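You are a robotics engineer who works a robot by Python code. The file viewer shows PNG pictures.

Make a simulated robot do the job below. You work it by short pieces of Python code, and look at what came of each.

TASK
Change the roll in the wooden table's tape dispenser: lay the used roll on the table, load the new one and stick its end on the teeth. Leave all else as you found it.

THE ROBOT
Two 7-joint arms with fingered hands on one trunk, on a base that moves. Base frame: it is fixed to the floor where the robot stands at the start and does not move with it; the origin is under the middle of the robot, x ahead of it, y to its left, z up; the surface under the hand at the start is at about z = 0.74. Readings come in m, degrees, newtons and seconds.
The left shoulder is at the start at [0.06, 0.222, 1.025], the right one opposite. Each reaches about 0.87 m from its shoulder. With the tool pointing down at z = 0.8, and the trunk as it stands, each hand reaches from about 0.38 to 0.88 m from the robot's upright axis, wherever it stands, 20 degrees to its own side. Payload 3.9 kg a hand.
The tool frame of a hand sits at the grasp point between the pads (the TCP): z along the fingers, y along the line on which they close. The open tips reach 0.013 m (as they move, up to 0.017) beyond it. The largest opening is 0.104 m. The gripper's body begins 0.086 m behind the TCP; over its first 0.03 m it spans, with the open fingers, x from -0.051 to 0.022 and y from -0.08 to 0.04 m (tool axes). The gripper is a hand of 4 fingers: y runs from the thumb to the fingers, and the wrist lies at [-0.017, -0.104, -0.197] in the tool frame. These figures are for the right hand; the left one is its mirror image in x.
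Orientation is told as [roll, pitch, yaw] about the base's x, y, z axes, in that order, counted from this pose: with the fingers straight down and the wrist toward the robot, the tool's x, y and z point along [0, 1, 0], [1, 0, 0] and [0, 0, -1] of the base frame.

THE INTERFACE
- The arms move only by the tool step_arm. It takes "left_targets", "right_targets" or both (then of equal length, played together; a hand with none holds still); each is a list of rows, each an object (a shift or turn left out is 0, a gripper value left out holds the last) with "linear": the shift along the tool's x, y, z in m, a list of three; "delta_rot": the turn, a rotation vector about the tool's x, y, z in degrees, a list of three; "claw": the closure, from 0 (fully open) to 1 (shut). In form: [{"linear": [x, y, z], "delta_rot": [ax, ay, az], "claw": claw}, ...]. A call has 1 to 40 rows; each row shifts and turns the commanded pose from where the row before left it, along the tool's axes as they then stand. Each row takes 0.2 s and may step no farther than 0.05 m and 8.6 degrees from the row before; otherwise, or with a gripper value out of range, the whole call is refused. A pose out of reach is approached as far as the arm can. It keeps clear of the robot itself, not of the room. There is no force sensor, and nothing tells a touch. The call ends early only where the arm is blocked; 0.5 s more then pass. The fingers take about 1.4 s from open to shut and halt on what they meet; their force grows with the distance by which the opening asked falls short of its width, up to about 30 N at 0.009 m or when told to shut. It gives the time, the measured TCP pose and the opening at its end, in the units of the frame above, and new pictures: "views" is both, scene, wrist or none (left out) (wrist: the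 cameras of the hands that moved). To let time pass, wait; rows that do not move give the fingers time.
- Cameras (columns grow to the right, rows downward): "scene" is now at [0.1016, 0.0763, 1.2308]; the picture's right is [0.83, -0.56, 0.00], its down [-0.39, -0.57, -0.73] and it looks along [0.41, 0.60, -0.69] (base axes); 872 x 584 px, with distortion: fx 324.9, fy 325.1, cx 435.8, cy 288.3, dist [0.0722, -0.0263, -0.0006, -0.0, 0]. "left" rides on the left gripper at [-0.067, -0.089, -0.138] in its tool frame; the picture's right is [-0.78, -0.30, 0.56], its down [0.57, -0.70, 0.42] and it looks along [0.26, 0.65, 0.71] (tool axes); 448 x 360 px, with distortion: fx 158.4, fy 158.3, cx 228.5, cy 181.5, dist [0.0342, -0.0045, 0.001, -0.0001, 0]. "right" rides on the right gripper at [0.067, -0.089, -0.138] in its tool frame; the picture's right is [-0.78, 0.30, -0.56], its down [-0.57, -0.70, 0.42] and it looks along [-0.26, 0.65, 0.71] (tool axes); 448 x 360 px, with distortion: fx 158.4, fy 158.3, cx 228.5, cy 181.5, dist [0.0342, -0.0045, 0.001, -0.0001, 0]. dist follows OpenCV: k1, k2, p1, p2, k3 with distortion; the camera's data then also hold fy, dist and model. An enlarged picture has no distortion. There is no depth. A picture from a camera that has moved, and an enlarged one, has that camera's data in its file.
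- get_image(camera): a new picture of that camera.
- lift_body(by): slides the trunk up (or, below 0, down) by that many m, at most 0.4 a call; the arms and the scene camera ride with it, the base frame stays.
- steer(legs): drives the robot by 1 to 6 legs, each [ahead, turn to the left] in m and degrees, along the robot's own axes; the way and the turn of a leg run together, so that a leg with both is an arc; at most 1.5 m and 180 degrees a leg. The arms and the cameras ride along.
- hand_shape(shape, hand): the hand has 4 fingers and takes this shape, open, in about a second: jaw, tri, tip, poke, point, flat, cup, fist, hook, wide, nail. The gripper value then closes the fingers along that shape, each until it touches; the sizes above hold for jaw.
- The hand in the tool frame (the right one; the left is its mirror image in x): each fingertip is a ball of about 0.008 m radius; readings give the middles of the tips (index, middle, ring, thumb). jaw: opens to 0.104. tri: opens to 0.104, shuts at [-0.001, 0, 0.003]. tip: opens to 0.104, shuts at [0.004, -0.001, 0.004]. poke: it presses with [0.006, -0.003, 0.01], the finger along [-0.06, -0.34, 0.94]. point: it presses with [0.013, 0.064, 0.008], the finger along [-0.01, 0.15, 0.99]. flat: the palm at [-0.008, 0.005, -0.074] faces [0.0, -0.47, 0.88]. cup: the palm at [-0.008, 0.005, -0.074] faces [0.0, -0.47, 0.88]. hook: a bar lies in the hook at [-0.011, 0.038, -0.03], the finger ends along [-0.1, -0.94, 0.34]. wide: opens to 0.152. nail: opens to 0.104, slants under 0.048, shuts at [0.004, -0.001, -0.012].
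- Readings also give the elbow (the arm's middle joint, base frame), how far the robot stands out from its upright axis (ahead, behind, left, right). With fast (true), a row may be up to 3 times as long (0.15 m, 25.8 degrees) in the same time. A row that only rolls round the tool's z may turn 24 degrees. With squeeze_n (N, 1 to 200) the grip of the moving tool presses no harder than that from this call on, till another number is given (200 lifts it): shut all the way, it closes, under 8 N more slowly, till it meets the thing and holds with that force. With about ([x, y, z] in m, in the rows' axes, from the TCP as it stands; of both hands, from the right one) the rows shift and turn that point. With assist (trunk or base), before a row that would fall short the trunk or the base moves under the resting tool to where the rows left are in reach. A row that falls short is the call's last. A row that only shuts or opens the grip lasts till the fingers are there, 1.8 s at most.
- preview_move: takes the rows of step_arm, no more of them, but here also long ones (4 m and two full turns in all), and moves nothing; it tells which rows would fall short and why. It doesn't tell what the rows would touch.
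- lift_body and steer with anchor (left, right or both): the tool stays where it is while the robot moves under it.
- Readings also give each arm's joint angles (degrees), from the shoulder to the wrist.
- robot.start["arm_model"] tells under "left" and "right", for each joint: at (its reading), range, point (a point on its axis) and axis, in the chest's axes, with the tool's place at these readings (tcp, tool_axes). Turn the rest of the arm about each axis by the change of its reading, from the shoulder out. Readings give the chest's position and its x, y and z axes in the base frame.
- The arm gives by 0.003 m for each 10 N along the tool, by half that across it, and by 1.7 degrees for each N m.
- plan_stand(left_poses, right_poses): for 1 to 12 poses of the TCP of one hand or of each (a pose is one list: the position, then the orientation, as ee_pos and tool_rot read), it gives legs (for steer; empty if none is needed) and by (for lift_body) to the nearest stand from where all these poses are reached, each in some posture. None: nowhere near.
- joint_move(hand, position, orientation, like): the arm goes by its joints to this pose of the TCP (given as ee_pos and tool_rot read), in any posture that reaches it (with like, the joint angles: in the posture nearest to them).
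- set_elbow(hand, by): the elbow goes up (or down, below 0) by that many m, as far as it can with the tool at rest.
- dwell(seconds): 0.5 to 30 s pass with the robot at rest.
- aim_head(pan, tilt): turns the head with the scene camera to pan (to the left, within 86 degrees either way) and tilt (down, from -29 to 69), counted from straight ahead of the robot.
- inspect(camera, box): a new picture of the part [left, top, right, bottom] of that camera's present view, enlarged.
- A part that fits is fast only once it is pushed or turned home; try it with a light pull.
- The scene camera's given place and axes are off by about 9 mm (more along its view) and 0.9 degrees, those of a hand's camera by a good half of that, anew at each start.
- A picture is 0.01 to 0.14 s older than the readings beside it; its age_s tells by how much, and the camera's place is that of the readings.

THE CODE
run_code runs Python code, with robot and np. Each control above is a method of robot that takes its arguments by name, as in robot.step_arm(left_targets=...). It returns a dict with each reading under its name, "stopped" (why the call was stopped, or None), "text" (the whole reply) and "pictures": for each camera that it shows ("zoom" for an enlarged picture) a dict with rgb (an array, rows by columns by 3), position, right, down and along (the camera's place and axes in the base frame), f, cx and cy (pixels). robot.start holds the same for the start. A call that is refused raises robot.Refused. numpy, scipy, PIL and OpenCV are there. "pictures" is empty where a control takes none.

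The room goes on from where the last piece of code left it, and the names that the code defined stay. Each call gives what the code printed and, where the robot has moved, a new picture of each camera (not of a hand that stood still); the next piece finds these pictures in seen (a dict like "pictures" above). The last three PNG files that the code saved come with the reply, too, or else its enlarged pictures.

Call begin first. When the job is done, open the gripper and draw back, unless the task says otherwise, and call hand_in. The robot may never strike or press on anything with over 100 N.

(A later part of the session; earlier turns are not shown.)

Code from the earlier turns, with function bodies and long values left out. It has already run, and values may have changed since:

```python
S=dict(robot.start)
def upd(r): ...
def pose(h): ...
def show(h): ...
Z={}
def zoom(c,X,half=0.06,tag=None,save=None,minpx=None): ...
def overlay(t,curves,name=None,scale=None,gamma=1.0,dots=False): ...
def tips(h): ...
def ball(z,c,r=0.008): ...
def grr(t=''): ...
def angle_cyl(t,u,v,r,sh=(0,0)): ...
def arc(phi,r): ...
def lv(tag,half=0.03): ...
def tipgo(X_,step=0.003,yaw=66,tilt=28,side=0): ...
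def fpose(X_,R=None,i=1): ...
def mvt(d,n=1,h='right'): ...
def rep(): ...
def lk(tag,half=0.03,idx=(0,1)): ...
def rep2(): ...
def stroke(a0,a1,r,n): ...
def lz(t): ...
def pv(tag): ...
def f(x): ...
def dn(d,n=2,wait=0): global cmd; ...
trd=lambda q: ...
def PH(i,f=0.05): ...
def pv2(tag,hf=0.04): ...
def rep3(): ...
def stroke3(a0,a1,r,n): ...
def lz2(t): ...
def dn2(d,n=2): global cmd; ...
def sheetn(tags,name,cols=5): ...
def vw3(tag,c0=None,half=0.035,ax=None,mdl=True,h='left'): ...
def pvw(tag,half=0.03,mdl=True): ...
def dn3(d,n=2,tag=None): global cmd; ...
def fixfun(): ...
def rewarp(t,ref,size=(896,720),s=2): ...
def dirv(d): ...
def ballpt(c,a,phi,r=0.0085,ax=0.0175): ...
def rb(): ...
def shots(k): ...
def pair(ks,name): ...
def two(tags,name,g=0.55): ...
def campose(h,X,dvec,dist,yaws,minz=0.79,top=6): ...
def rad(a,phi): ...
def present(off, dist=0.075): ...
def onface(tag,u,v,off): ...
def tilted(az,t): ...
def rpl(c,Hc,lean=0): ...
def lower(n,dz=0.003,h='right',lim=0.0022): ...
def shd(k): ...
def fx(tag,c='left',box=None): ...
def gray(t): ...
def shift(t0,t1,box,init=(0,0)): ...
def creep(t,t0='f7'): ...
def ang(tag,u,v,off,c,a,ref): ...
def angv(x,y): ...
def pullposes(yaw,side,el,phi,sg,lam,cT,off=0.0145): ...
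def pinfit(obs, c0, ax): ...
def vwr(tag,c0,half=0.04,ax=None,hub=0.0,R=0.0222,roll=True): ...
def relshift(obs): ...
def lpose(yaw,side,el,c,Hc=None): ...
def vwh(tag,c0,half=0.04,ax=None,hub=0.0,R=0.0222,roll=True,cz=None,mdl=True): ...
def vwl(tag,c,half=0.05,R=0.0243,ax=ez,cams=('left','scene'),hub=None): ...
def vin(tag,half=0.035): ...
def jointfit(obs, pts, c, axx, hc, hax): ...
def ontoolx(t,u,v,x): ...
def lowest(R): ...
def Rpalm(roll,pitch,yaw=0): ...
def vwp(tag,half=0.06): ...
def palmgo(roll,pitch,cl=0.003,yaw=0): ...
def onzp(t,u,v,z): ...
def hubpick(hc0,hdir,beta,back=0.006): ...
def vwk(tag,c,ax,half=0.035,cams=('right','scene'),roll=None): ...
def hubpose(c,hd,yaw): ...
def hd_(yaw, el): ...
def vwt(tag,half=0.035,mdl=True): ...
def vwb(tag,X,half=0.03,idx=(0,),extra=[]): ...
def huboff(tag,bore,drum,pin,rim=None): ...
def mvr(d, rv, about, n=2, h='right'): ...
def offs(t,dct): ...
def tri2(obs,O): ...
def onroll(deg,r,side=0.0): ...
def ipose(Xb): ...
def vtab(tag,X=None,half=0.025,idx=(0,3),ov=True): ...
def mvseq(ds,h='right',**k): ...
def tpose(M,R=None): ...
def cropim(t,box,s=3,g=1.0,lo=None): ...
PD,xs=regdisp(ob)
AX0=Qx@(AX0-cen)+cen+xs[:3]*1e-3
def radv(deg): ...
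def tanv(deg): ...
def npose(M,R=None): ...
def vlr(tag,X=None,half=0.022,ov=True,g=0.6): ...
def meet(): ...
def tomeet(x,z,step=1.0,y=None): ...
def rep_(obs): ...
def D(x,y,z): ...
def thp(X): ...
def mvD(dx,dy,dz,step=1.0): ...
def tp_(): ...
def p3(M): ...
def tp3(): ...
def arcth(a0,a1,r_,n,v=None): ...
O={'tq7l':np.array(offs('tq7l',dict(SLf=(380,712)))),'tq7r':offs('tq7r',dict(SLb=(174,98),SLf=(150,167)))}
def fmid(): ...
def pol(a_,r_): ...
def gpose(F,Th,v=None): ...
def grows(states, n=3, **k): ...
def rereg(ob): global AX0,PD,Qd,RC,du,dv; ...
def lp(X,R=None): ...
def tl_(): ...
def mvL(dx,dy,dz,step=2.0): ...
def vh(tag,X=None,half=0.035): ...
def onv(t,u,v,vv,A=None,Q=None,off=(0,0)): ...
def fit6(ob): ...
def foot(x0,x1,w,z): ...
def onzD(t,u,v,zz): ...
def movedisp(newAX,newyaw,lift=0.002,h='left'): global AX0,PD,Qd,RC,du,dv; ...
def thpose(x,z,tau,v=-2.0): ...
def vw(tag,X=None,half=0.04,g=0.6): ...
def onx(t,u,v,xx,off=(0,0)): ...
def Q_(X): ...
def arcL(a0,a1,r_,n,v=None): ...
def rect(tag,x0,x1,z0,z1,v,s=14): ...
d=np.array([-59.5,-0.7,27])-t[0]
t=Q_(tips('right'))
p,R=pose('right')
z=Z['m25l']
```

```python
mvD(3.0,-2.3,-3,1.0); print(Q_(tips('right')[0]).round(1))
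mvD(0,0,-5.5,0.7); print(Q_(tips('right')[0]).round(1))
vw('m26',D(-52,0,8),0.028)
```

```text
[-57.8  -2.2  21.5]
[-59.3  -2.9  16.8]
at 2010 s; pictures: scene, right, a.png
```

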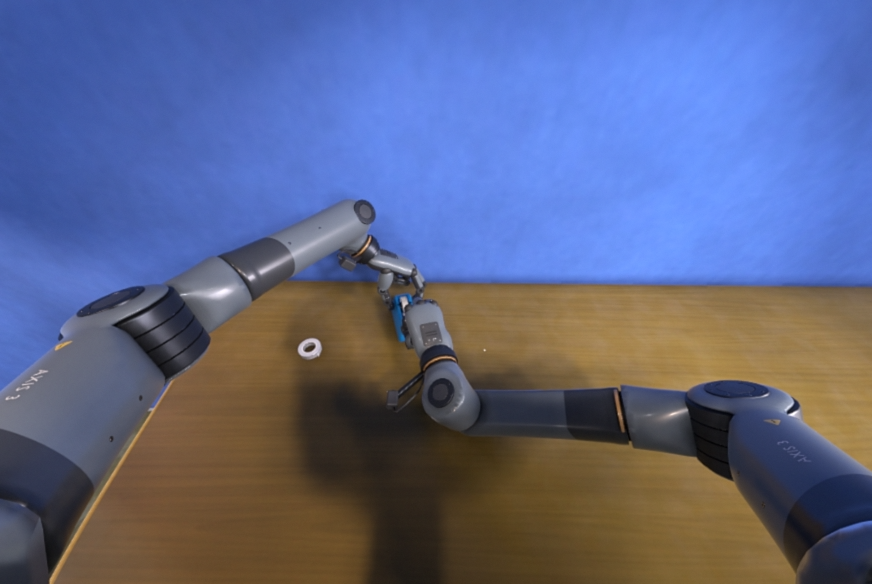

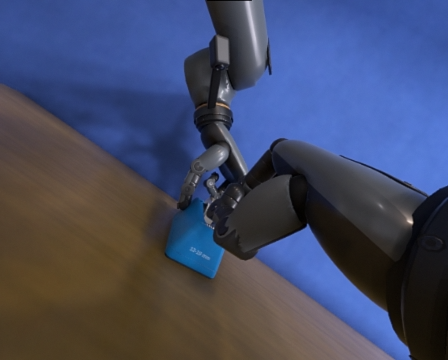

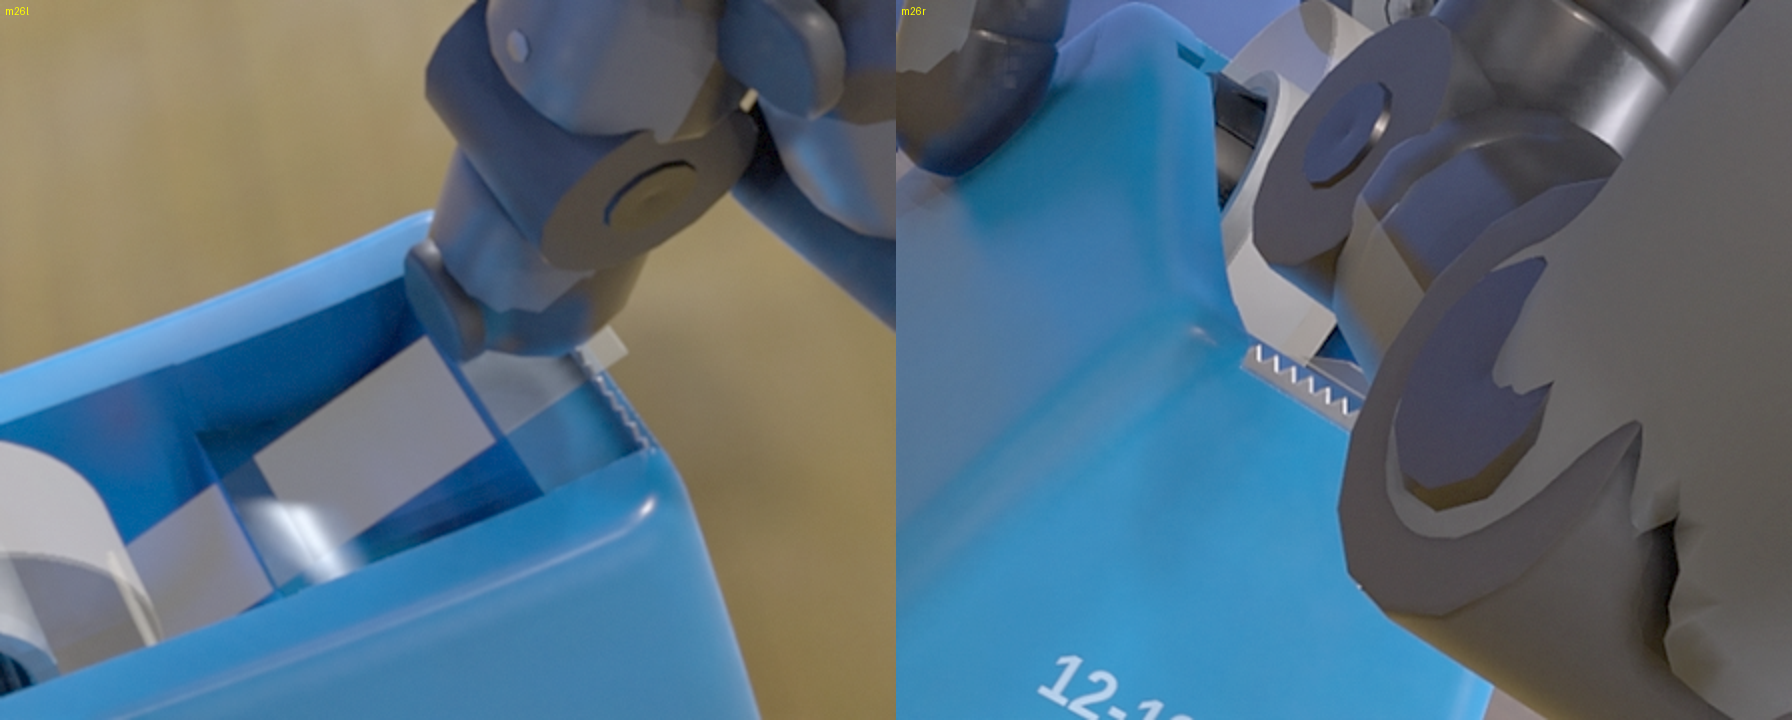

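```python
mvD(0,1.0,-3,0.6); upd(robot.dwell(seconds=0.5)); print(Q_(tips('right')[0]).round(1)); show('right')
vw('m27',D(-52,0,8),0.028)
```

```text
[-56.5  -2.2  17.7]
right pos [0.7174 0.1285 0.7998] rpy [ -0.2 -50.6  15.1] gap 0.0 q [46.4, 35.6, -89.8, 92.9, -49.8, -64.6, 119.1] elbow [ 0.432  -0.2608  0.9622] t 2012.6
at 2013 s; pictures: scene, a.png
```

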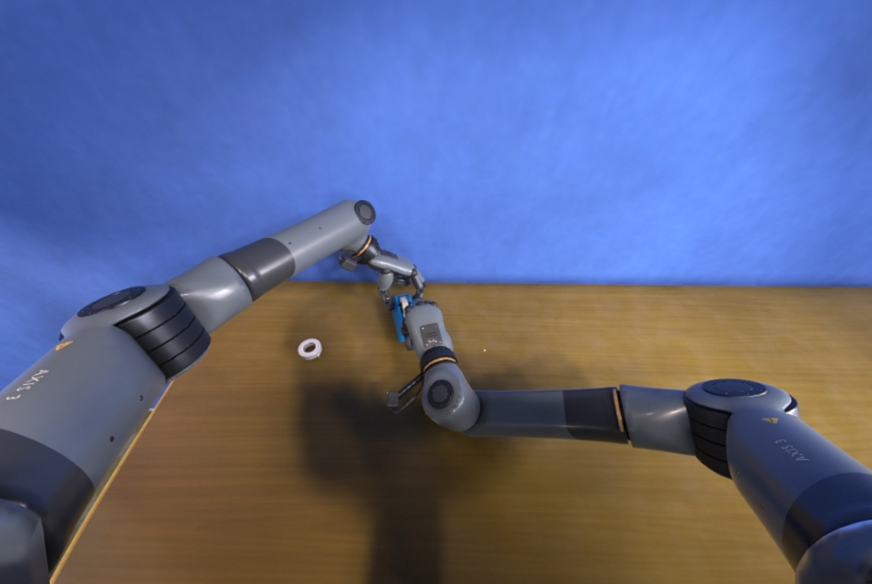

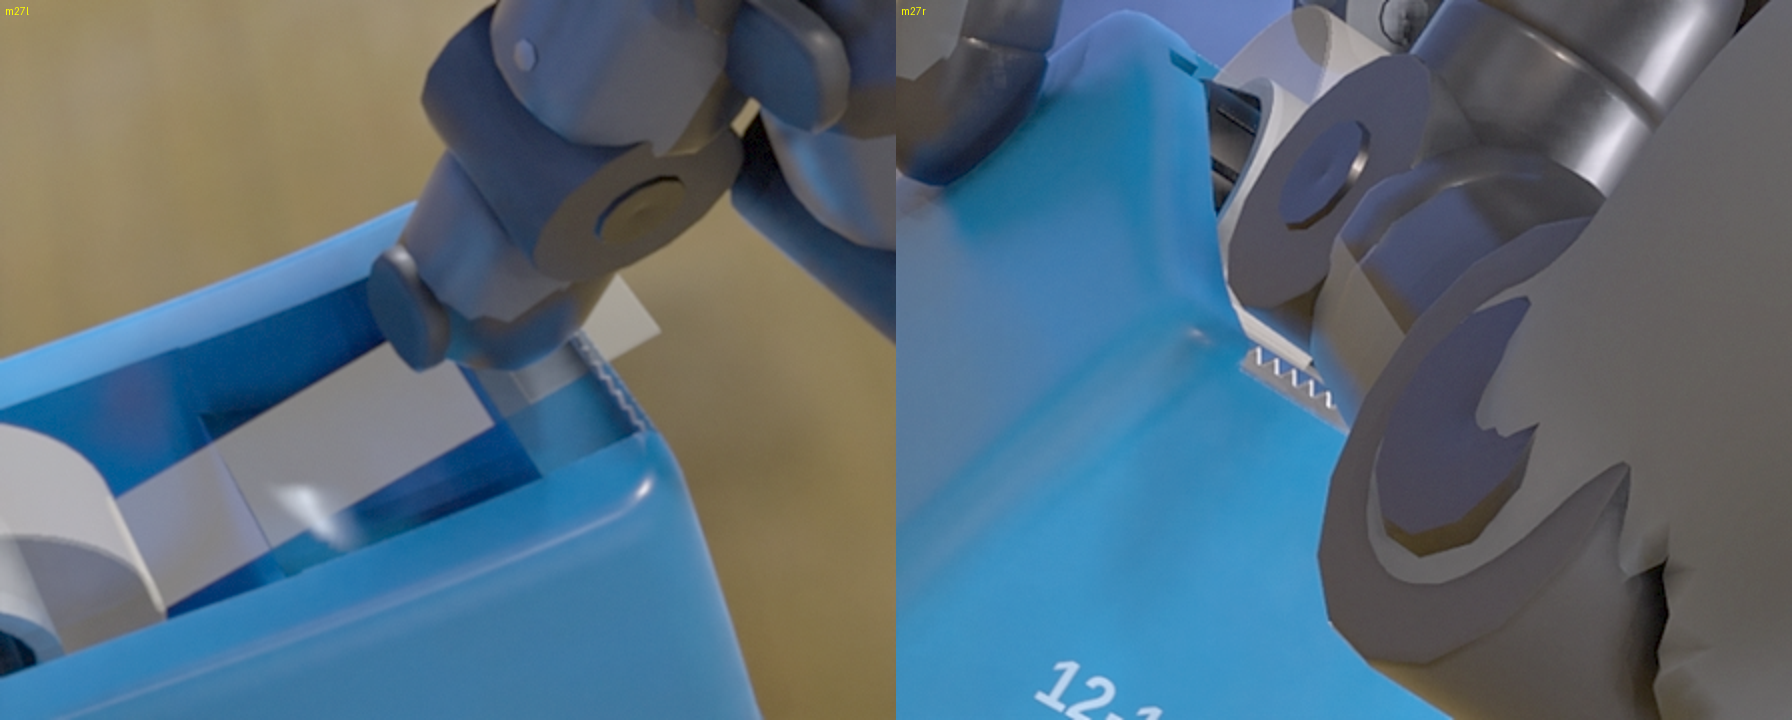

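```python
mvD(-2.0,0.5,-3.0,0.6); upd(robot.dwell(seconds=1.5)); print(Q_(tips('right')[0]).round(1)); show('right')
vw('m28',D(-52,0,8),0.028)
```

```text
[-47.5  -0.4  19.3]
right pos [0.7163 0.1291 0.7958] rpy [ -0.2 -50.6  15.1] gap 0.0 q [46.0, 35.2, -89.9, 92.5, -50.2, -64.8, 119.3] elbow [ 0.4296 -0.2574  0.9567] t 2016.0
at 2016 s; pictures: scene, right, a.png
```

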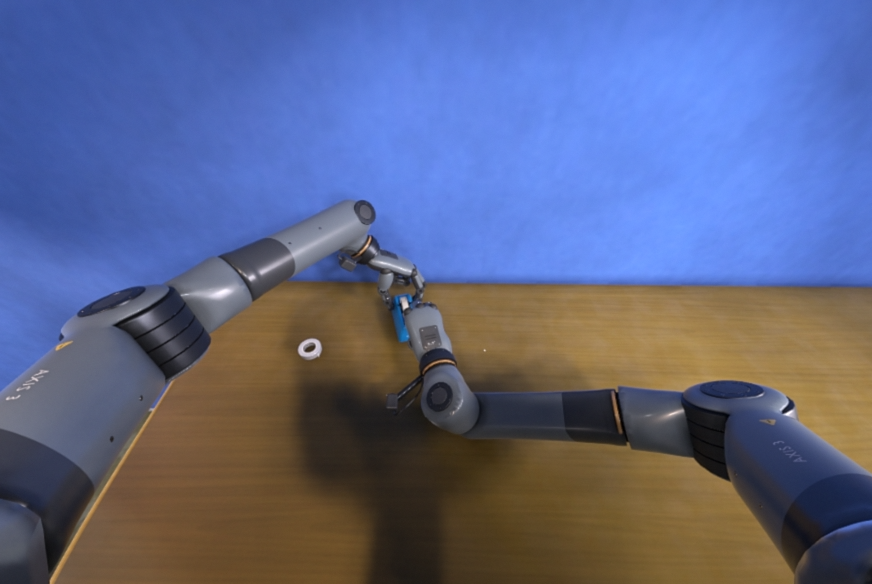

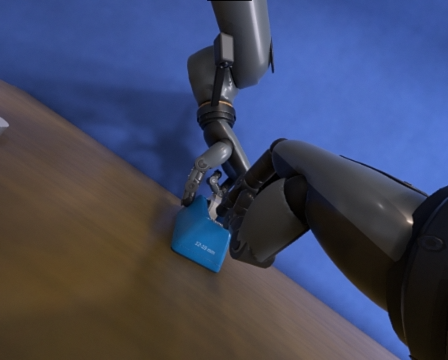

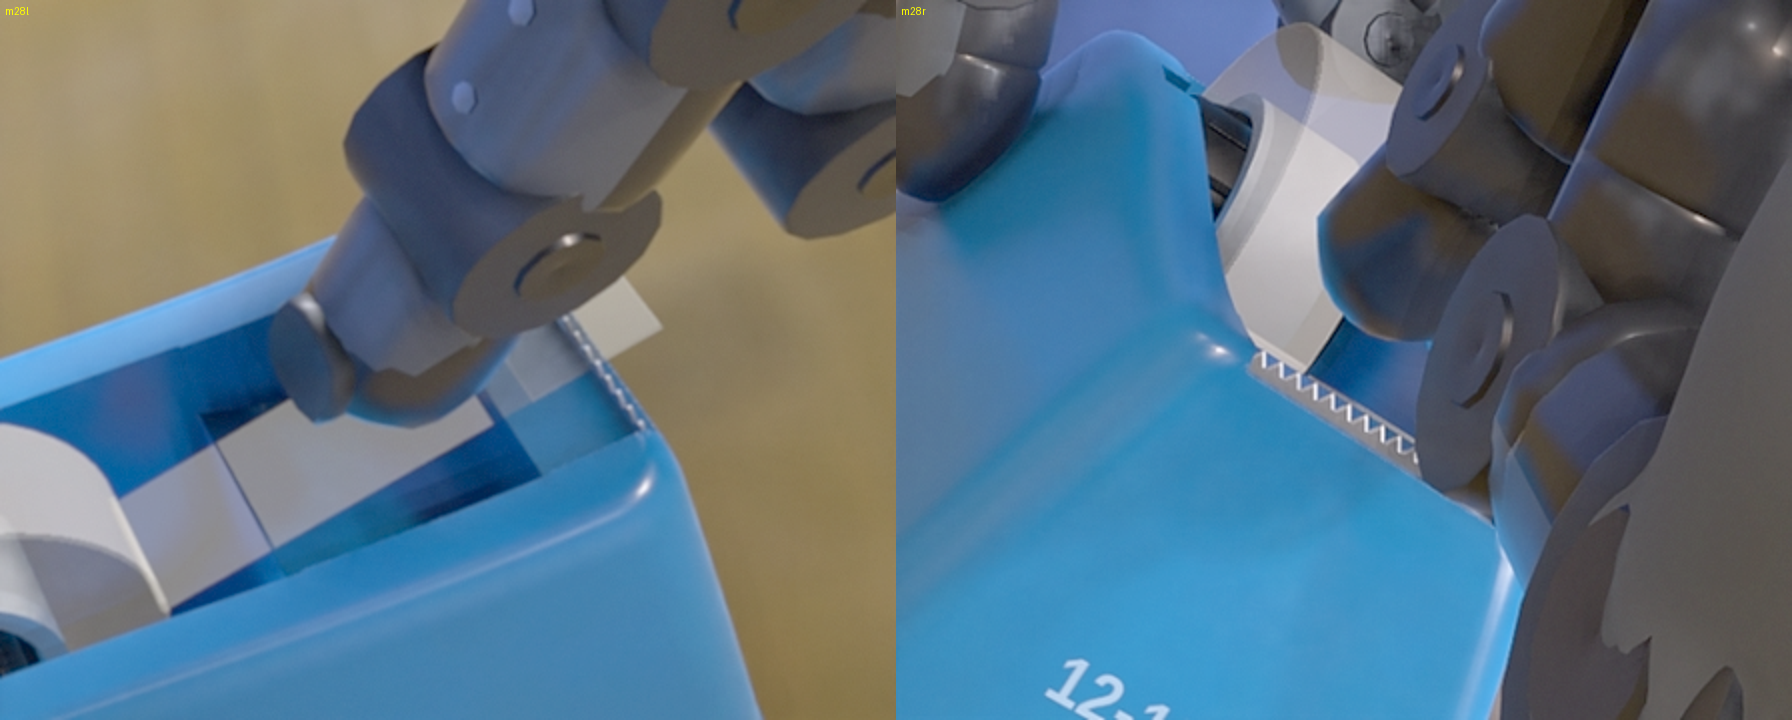

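```python
mvD(-12,0,0,1.5); print(Q_(tips('right')[0]).round(1))
mvD(0,0,-4,0.6); upd(robot.dwell(seconds=0.5)); print(Q_(tips('right')[0]).round(1)); show('right')
vw('m29',D(-56,0,8),0.024)
```

```text
[-60.5   1.3  18.7]
[-60.6   0.3  15.3]
right pos [0.7035 0.1264 0.7918] rpy [ -0.2 -50.6  15.1] gap 0.0 q [44.8, 35.8, -90.2, 93.9, -51.4, -65.8, 119.1] elbow [ 0.4273 -0.2625  0.9566] t 2019.8
at 2020 s; pictures: scene, right, a.png
```

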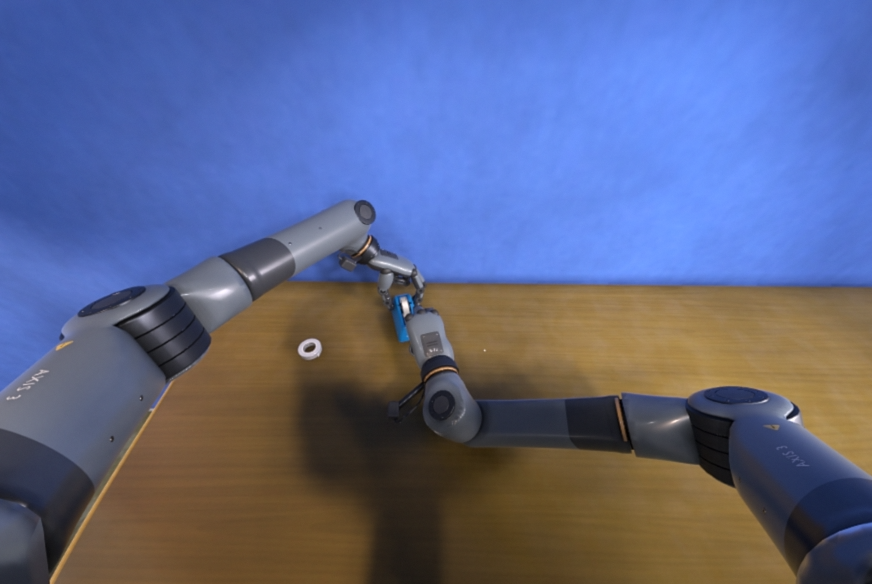

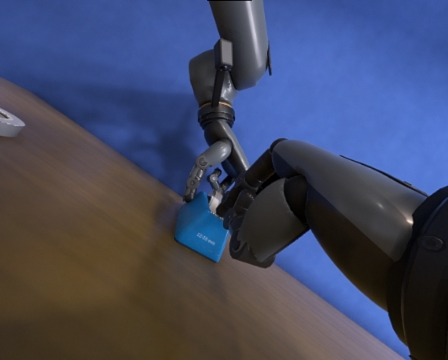

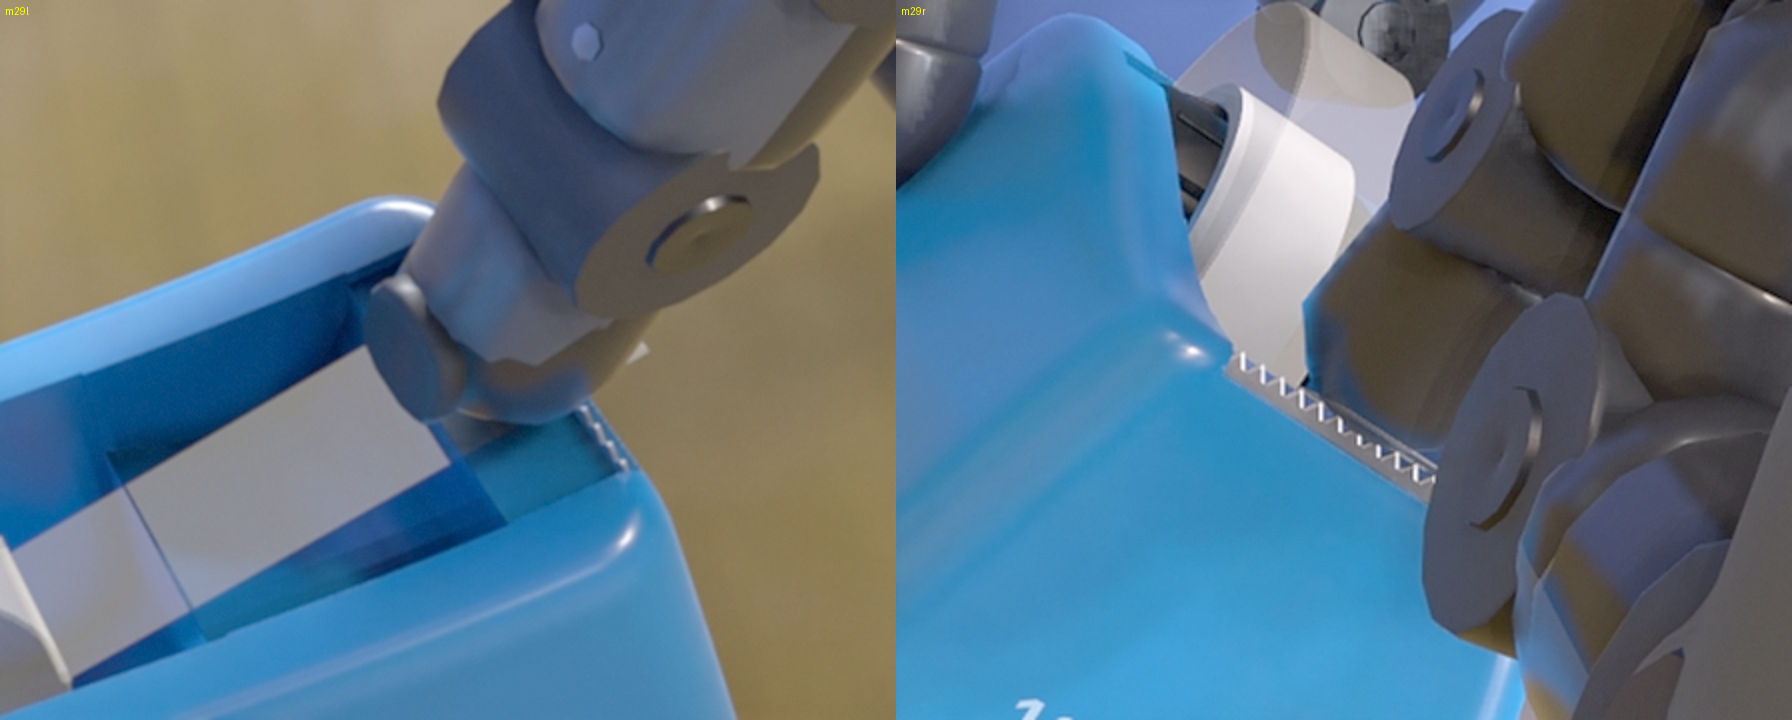

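```python
mvD(0.5,0,-2,0.5); upd(robot.dwell(seconds=2)); print(Q_(tips('right')[0]).round(1))
vw('m30',D(-56,0,8),0.024)
mvD(0,0,7,1.0); mvD(-10,0,22,3.0); upd(robot.dwell(seconds=1)); print(Q_(tips('right')[0]).round(1))
vw('m31',D(-45,0,6),0.03)
two(['m30l','m30r','m31l','m31r'],'a.png',0.65)
```

```text
[-60.5  -0.4  12.6]
[-68.6  -0.7  39.5]
at 2028 s; pictures: scene, right, a.png
```

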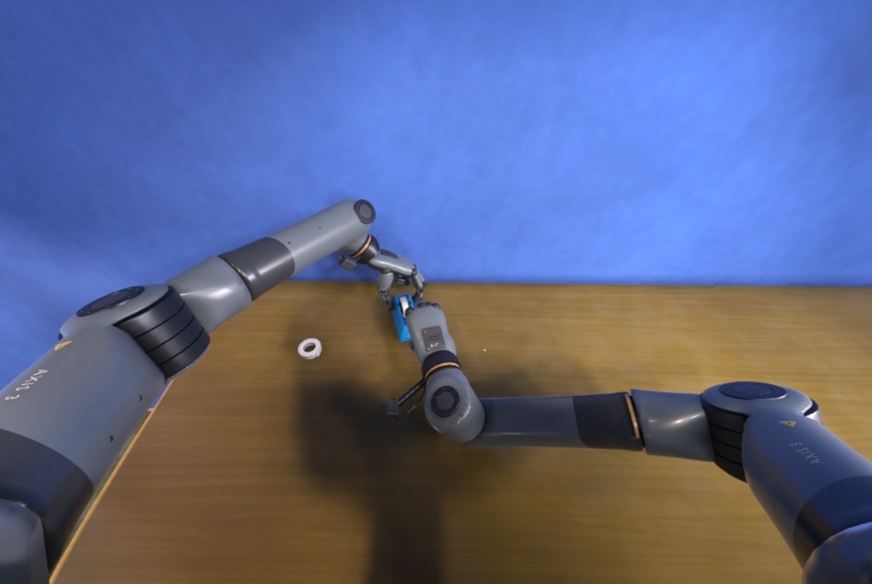

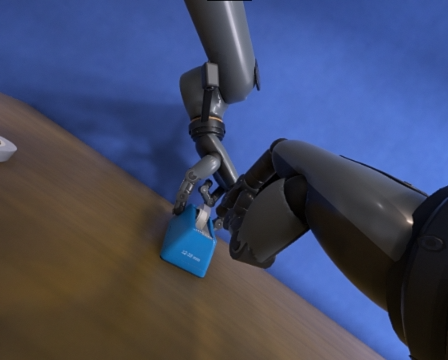

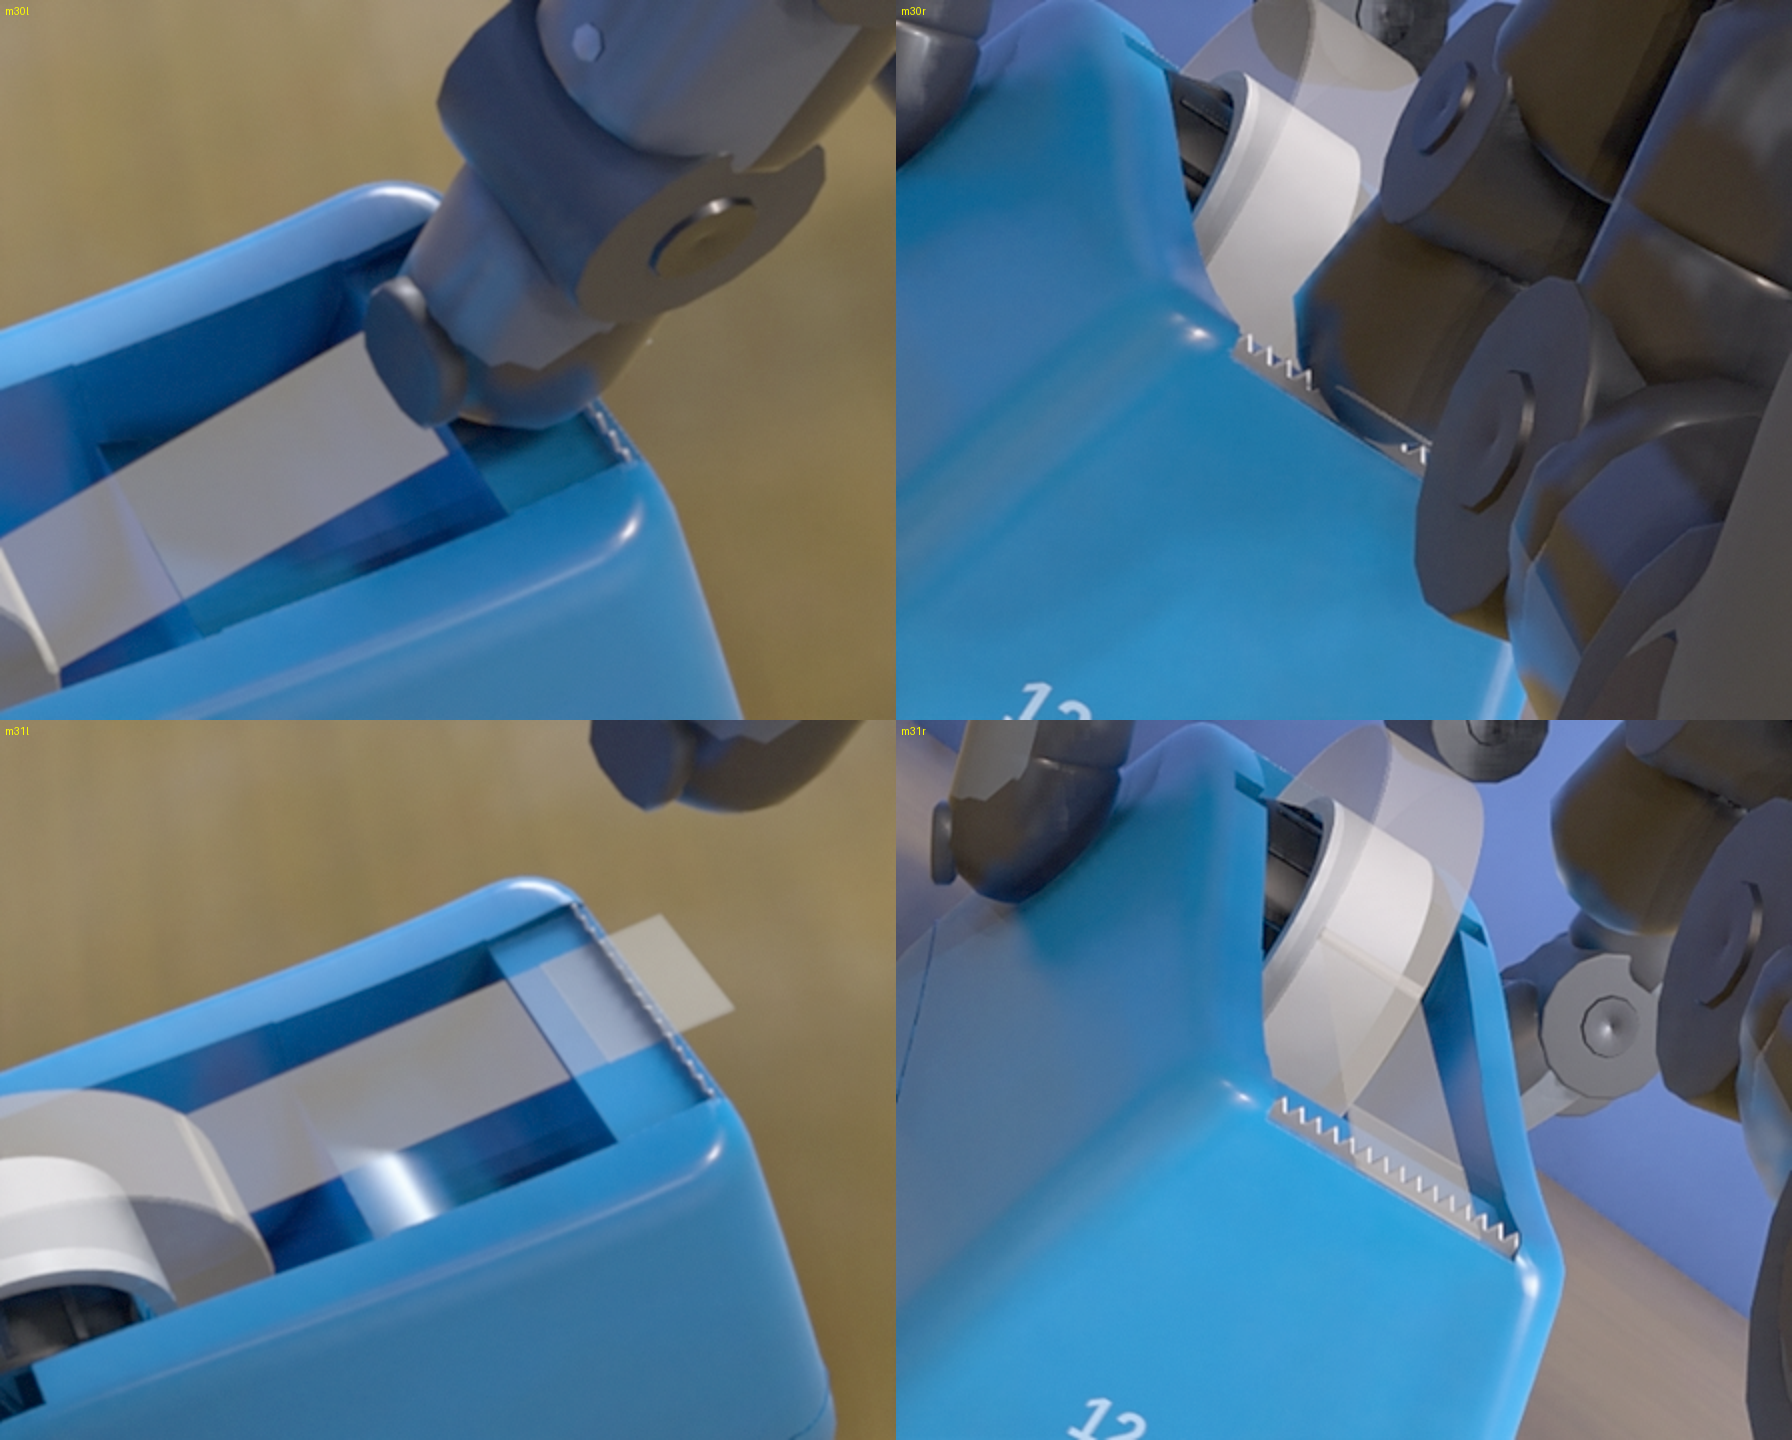

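```python
upd(robot.dwell(seconds=3))
vw('m32',D(-45,0,6),0.03)
zoom('left',D(-60,0,6),0.012,'m33l',minpx=9); zoom('right',D(-60,0,6),0.012,'m33r',minpx=9)
two(['m32l','m32r','m33l','m33r'],'a.png',0.65)
```

```text
at 2031 s; pictures: scene, a.png
```

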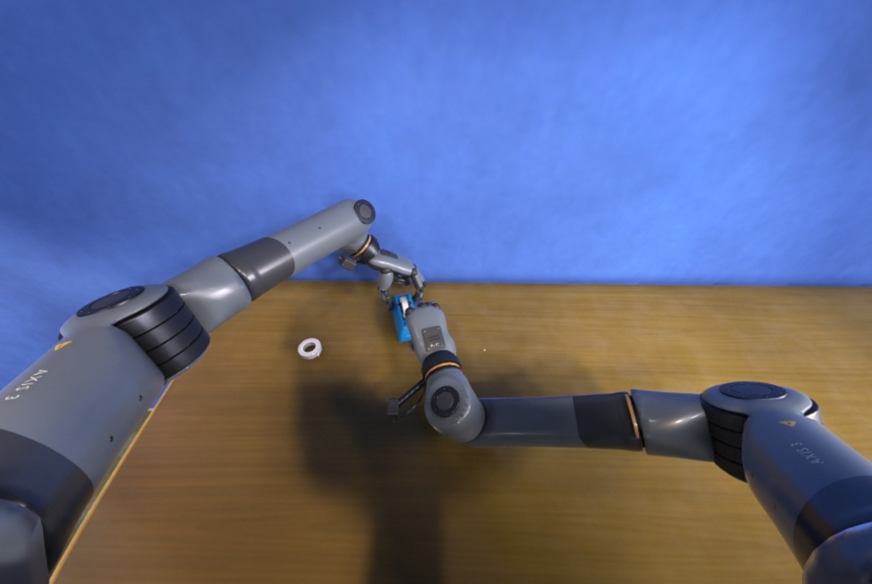

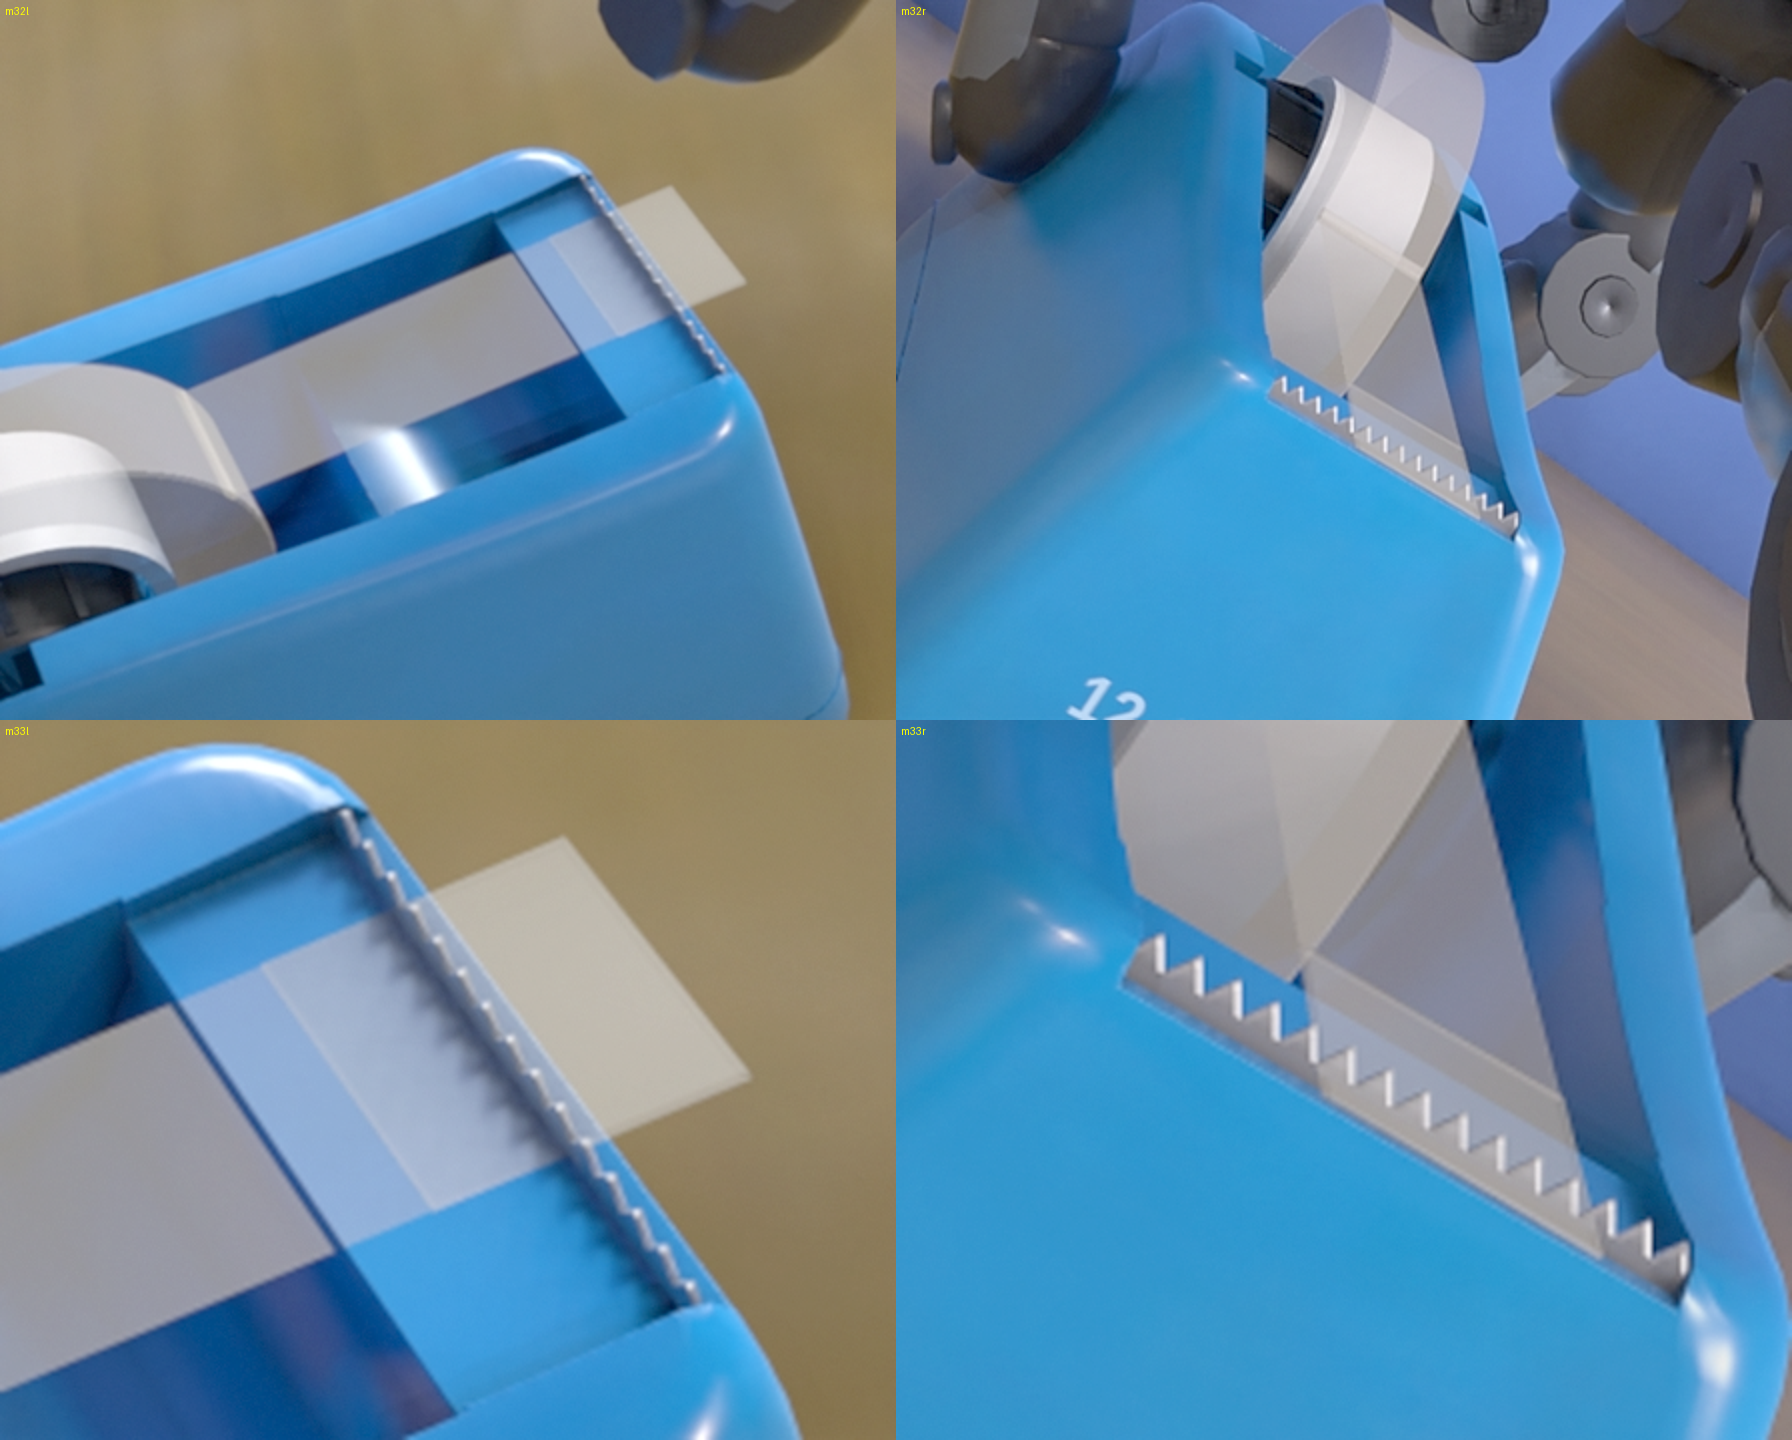

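```python
t=Q_(tips('right')[0]); mvD(-59.3-t[0],-0.5-t[1],20-t[2],2.5); t=Q_(tips('right')[0]); print(t.round(1)); z0=pose('right')[0][2]
mvD(-59.3-t[0],-0.5-t[1],14.5-t[2],0.8); print(Q_(tips('right')[0]).round(1),round((pose('right')[0][2]-AX0[2])*1e3,1))
for i in range(3):
    mvD(0,0,-1.6,0.55); upd(robot.dwell(seconds=0.5)); print(Q_(tips('right')[0]).round(1),round((pose('right')[0][2]-AX0[2])*1e3,1))
upd(robot.dwell(seconds=1.5))
vw('m34',D(-50,0,8),0.028)
```

```text
[-59.5  -0.5  21.2]
[-59.2  -0.2  15.5] 16.3
[-59.7  -1.   13.7] 15.0
[-59.6   0.5  13.4] 14.7
[-59.5   0.4  13.7] 14.6
at 2043 s; pictures: scene, right, a.png
```

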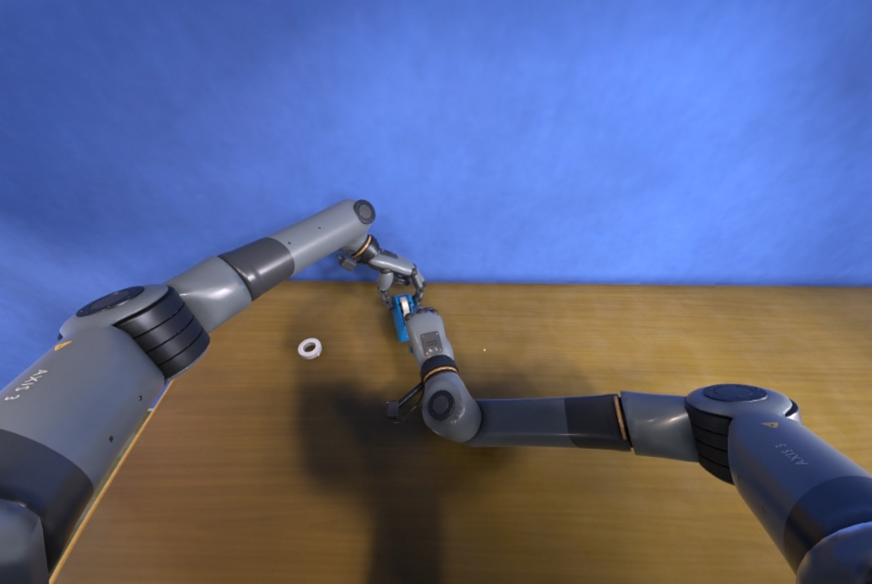

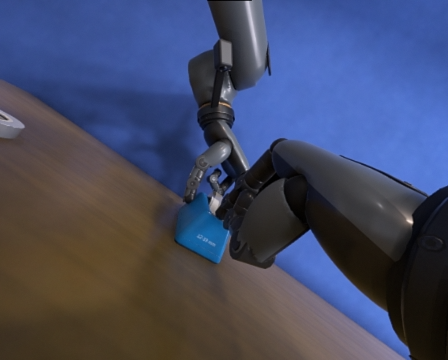

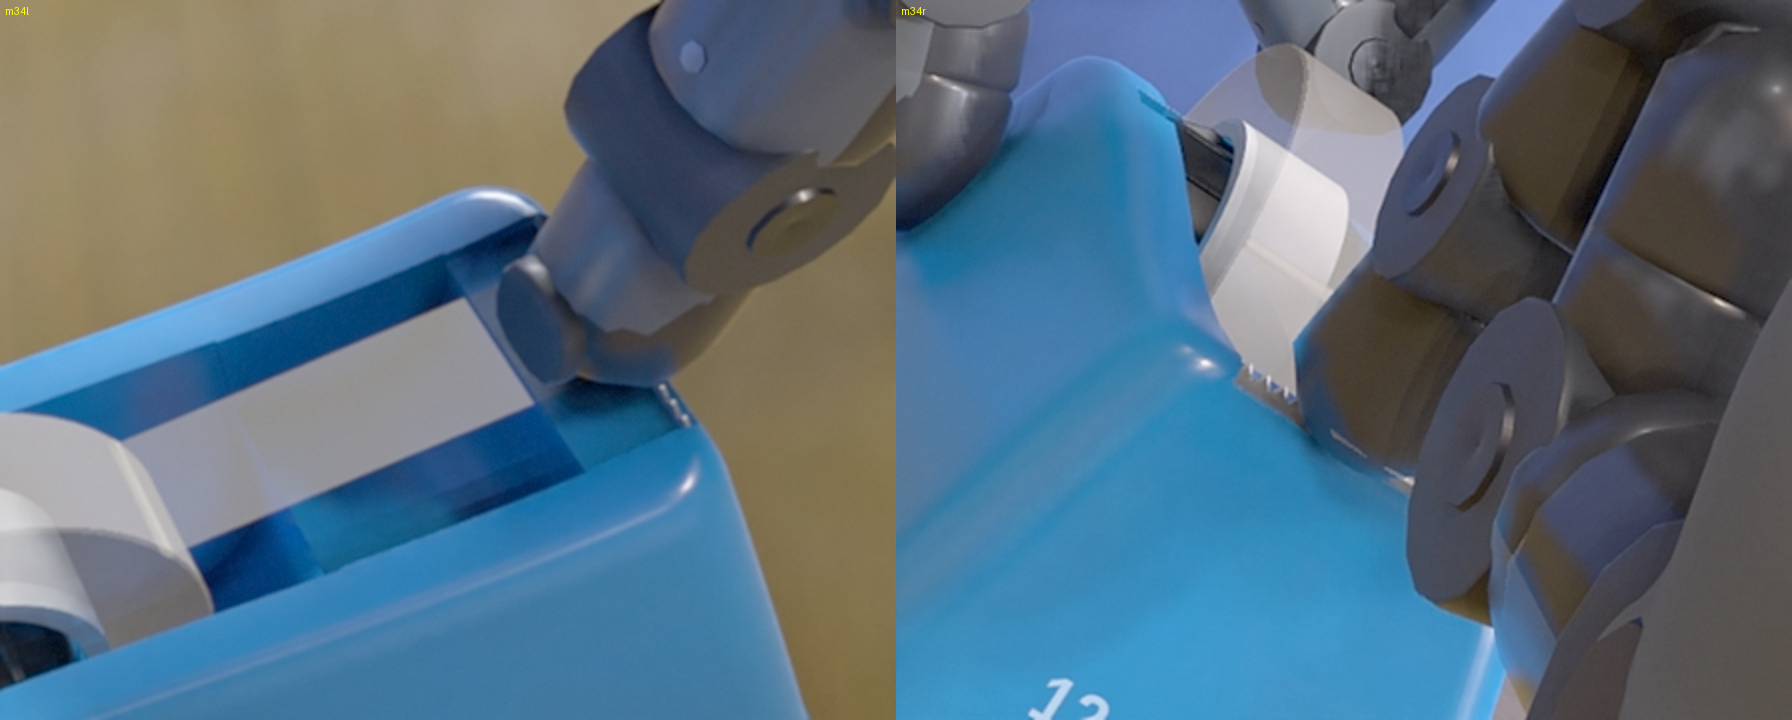

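```python
mvD(0,0,10,1.0); mvD(-6,0,22,3.0); upd(robot.dwell(seconds=1)); print(Q_(tips('right')[0]).round(1))
vw('m35',D(-45,0,6),0.03)
zoom('left',D(-60,0,6),0.012,'m36l',minpx=9); zoom('right',D(-60,0,6),0.012,'m36r',minpx=9)
two(['m35l','m35r','m36l','m36r'],'a.png',0.65)
```

```text
[-64.4   0.4  41.9]
at 2048 s; pictures: scene, right, a.png
```

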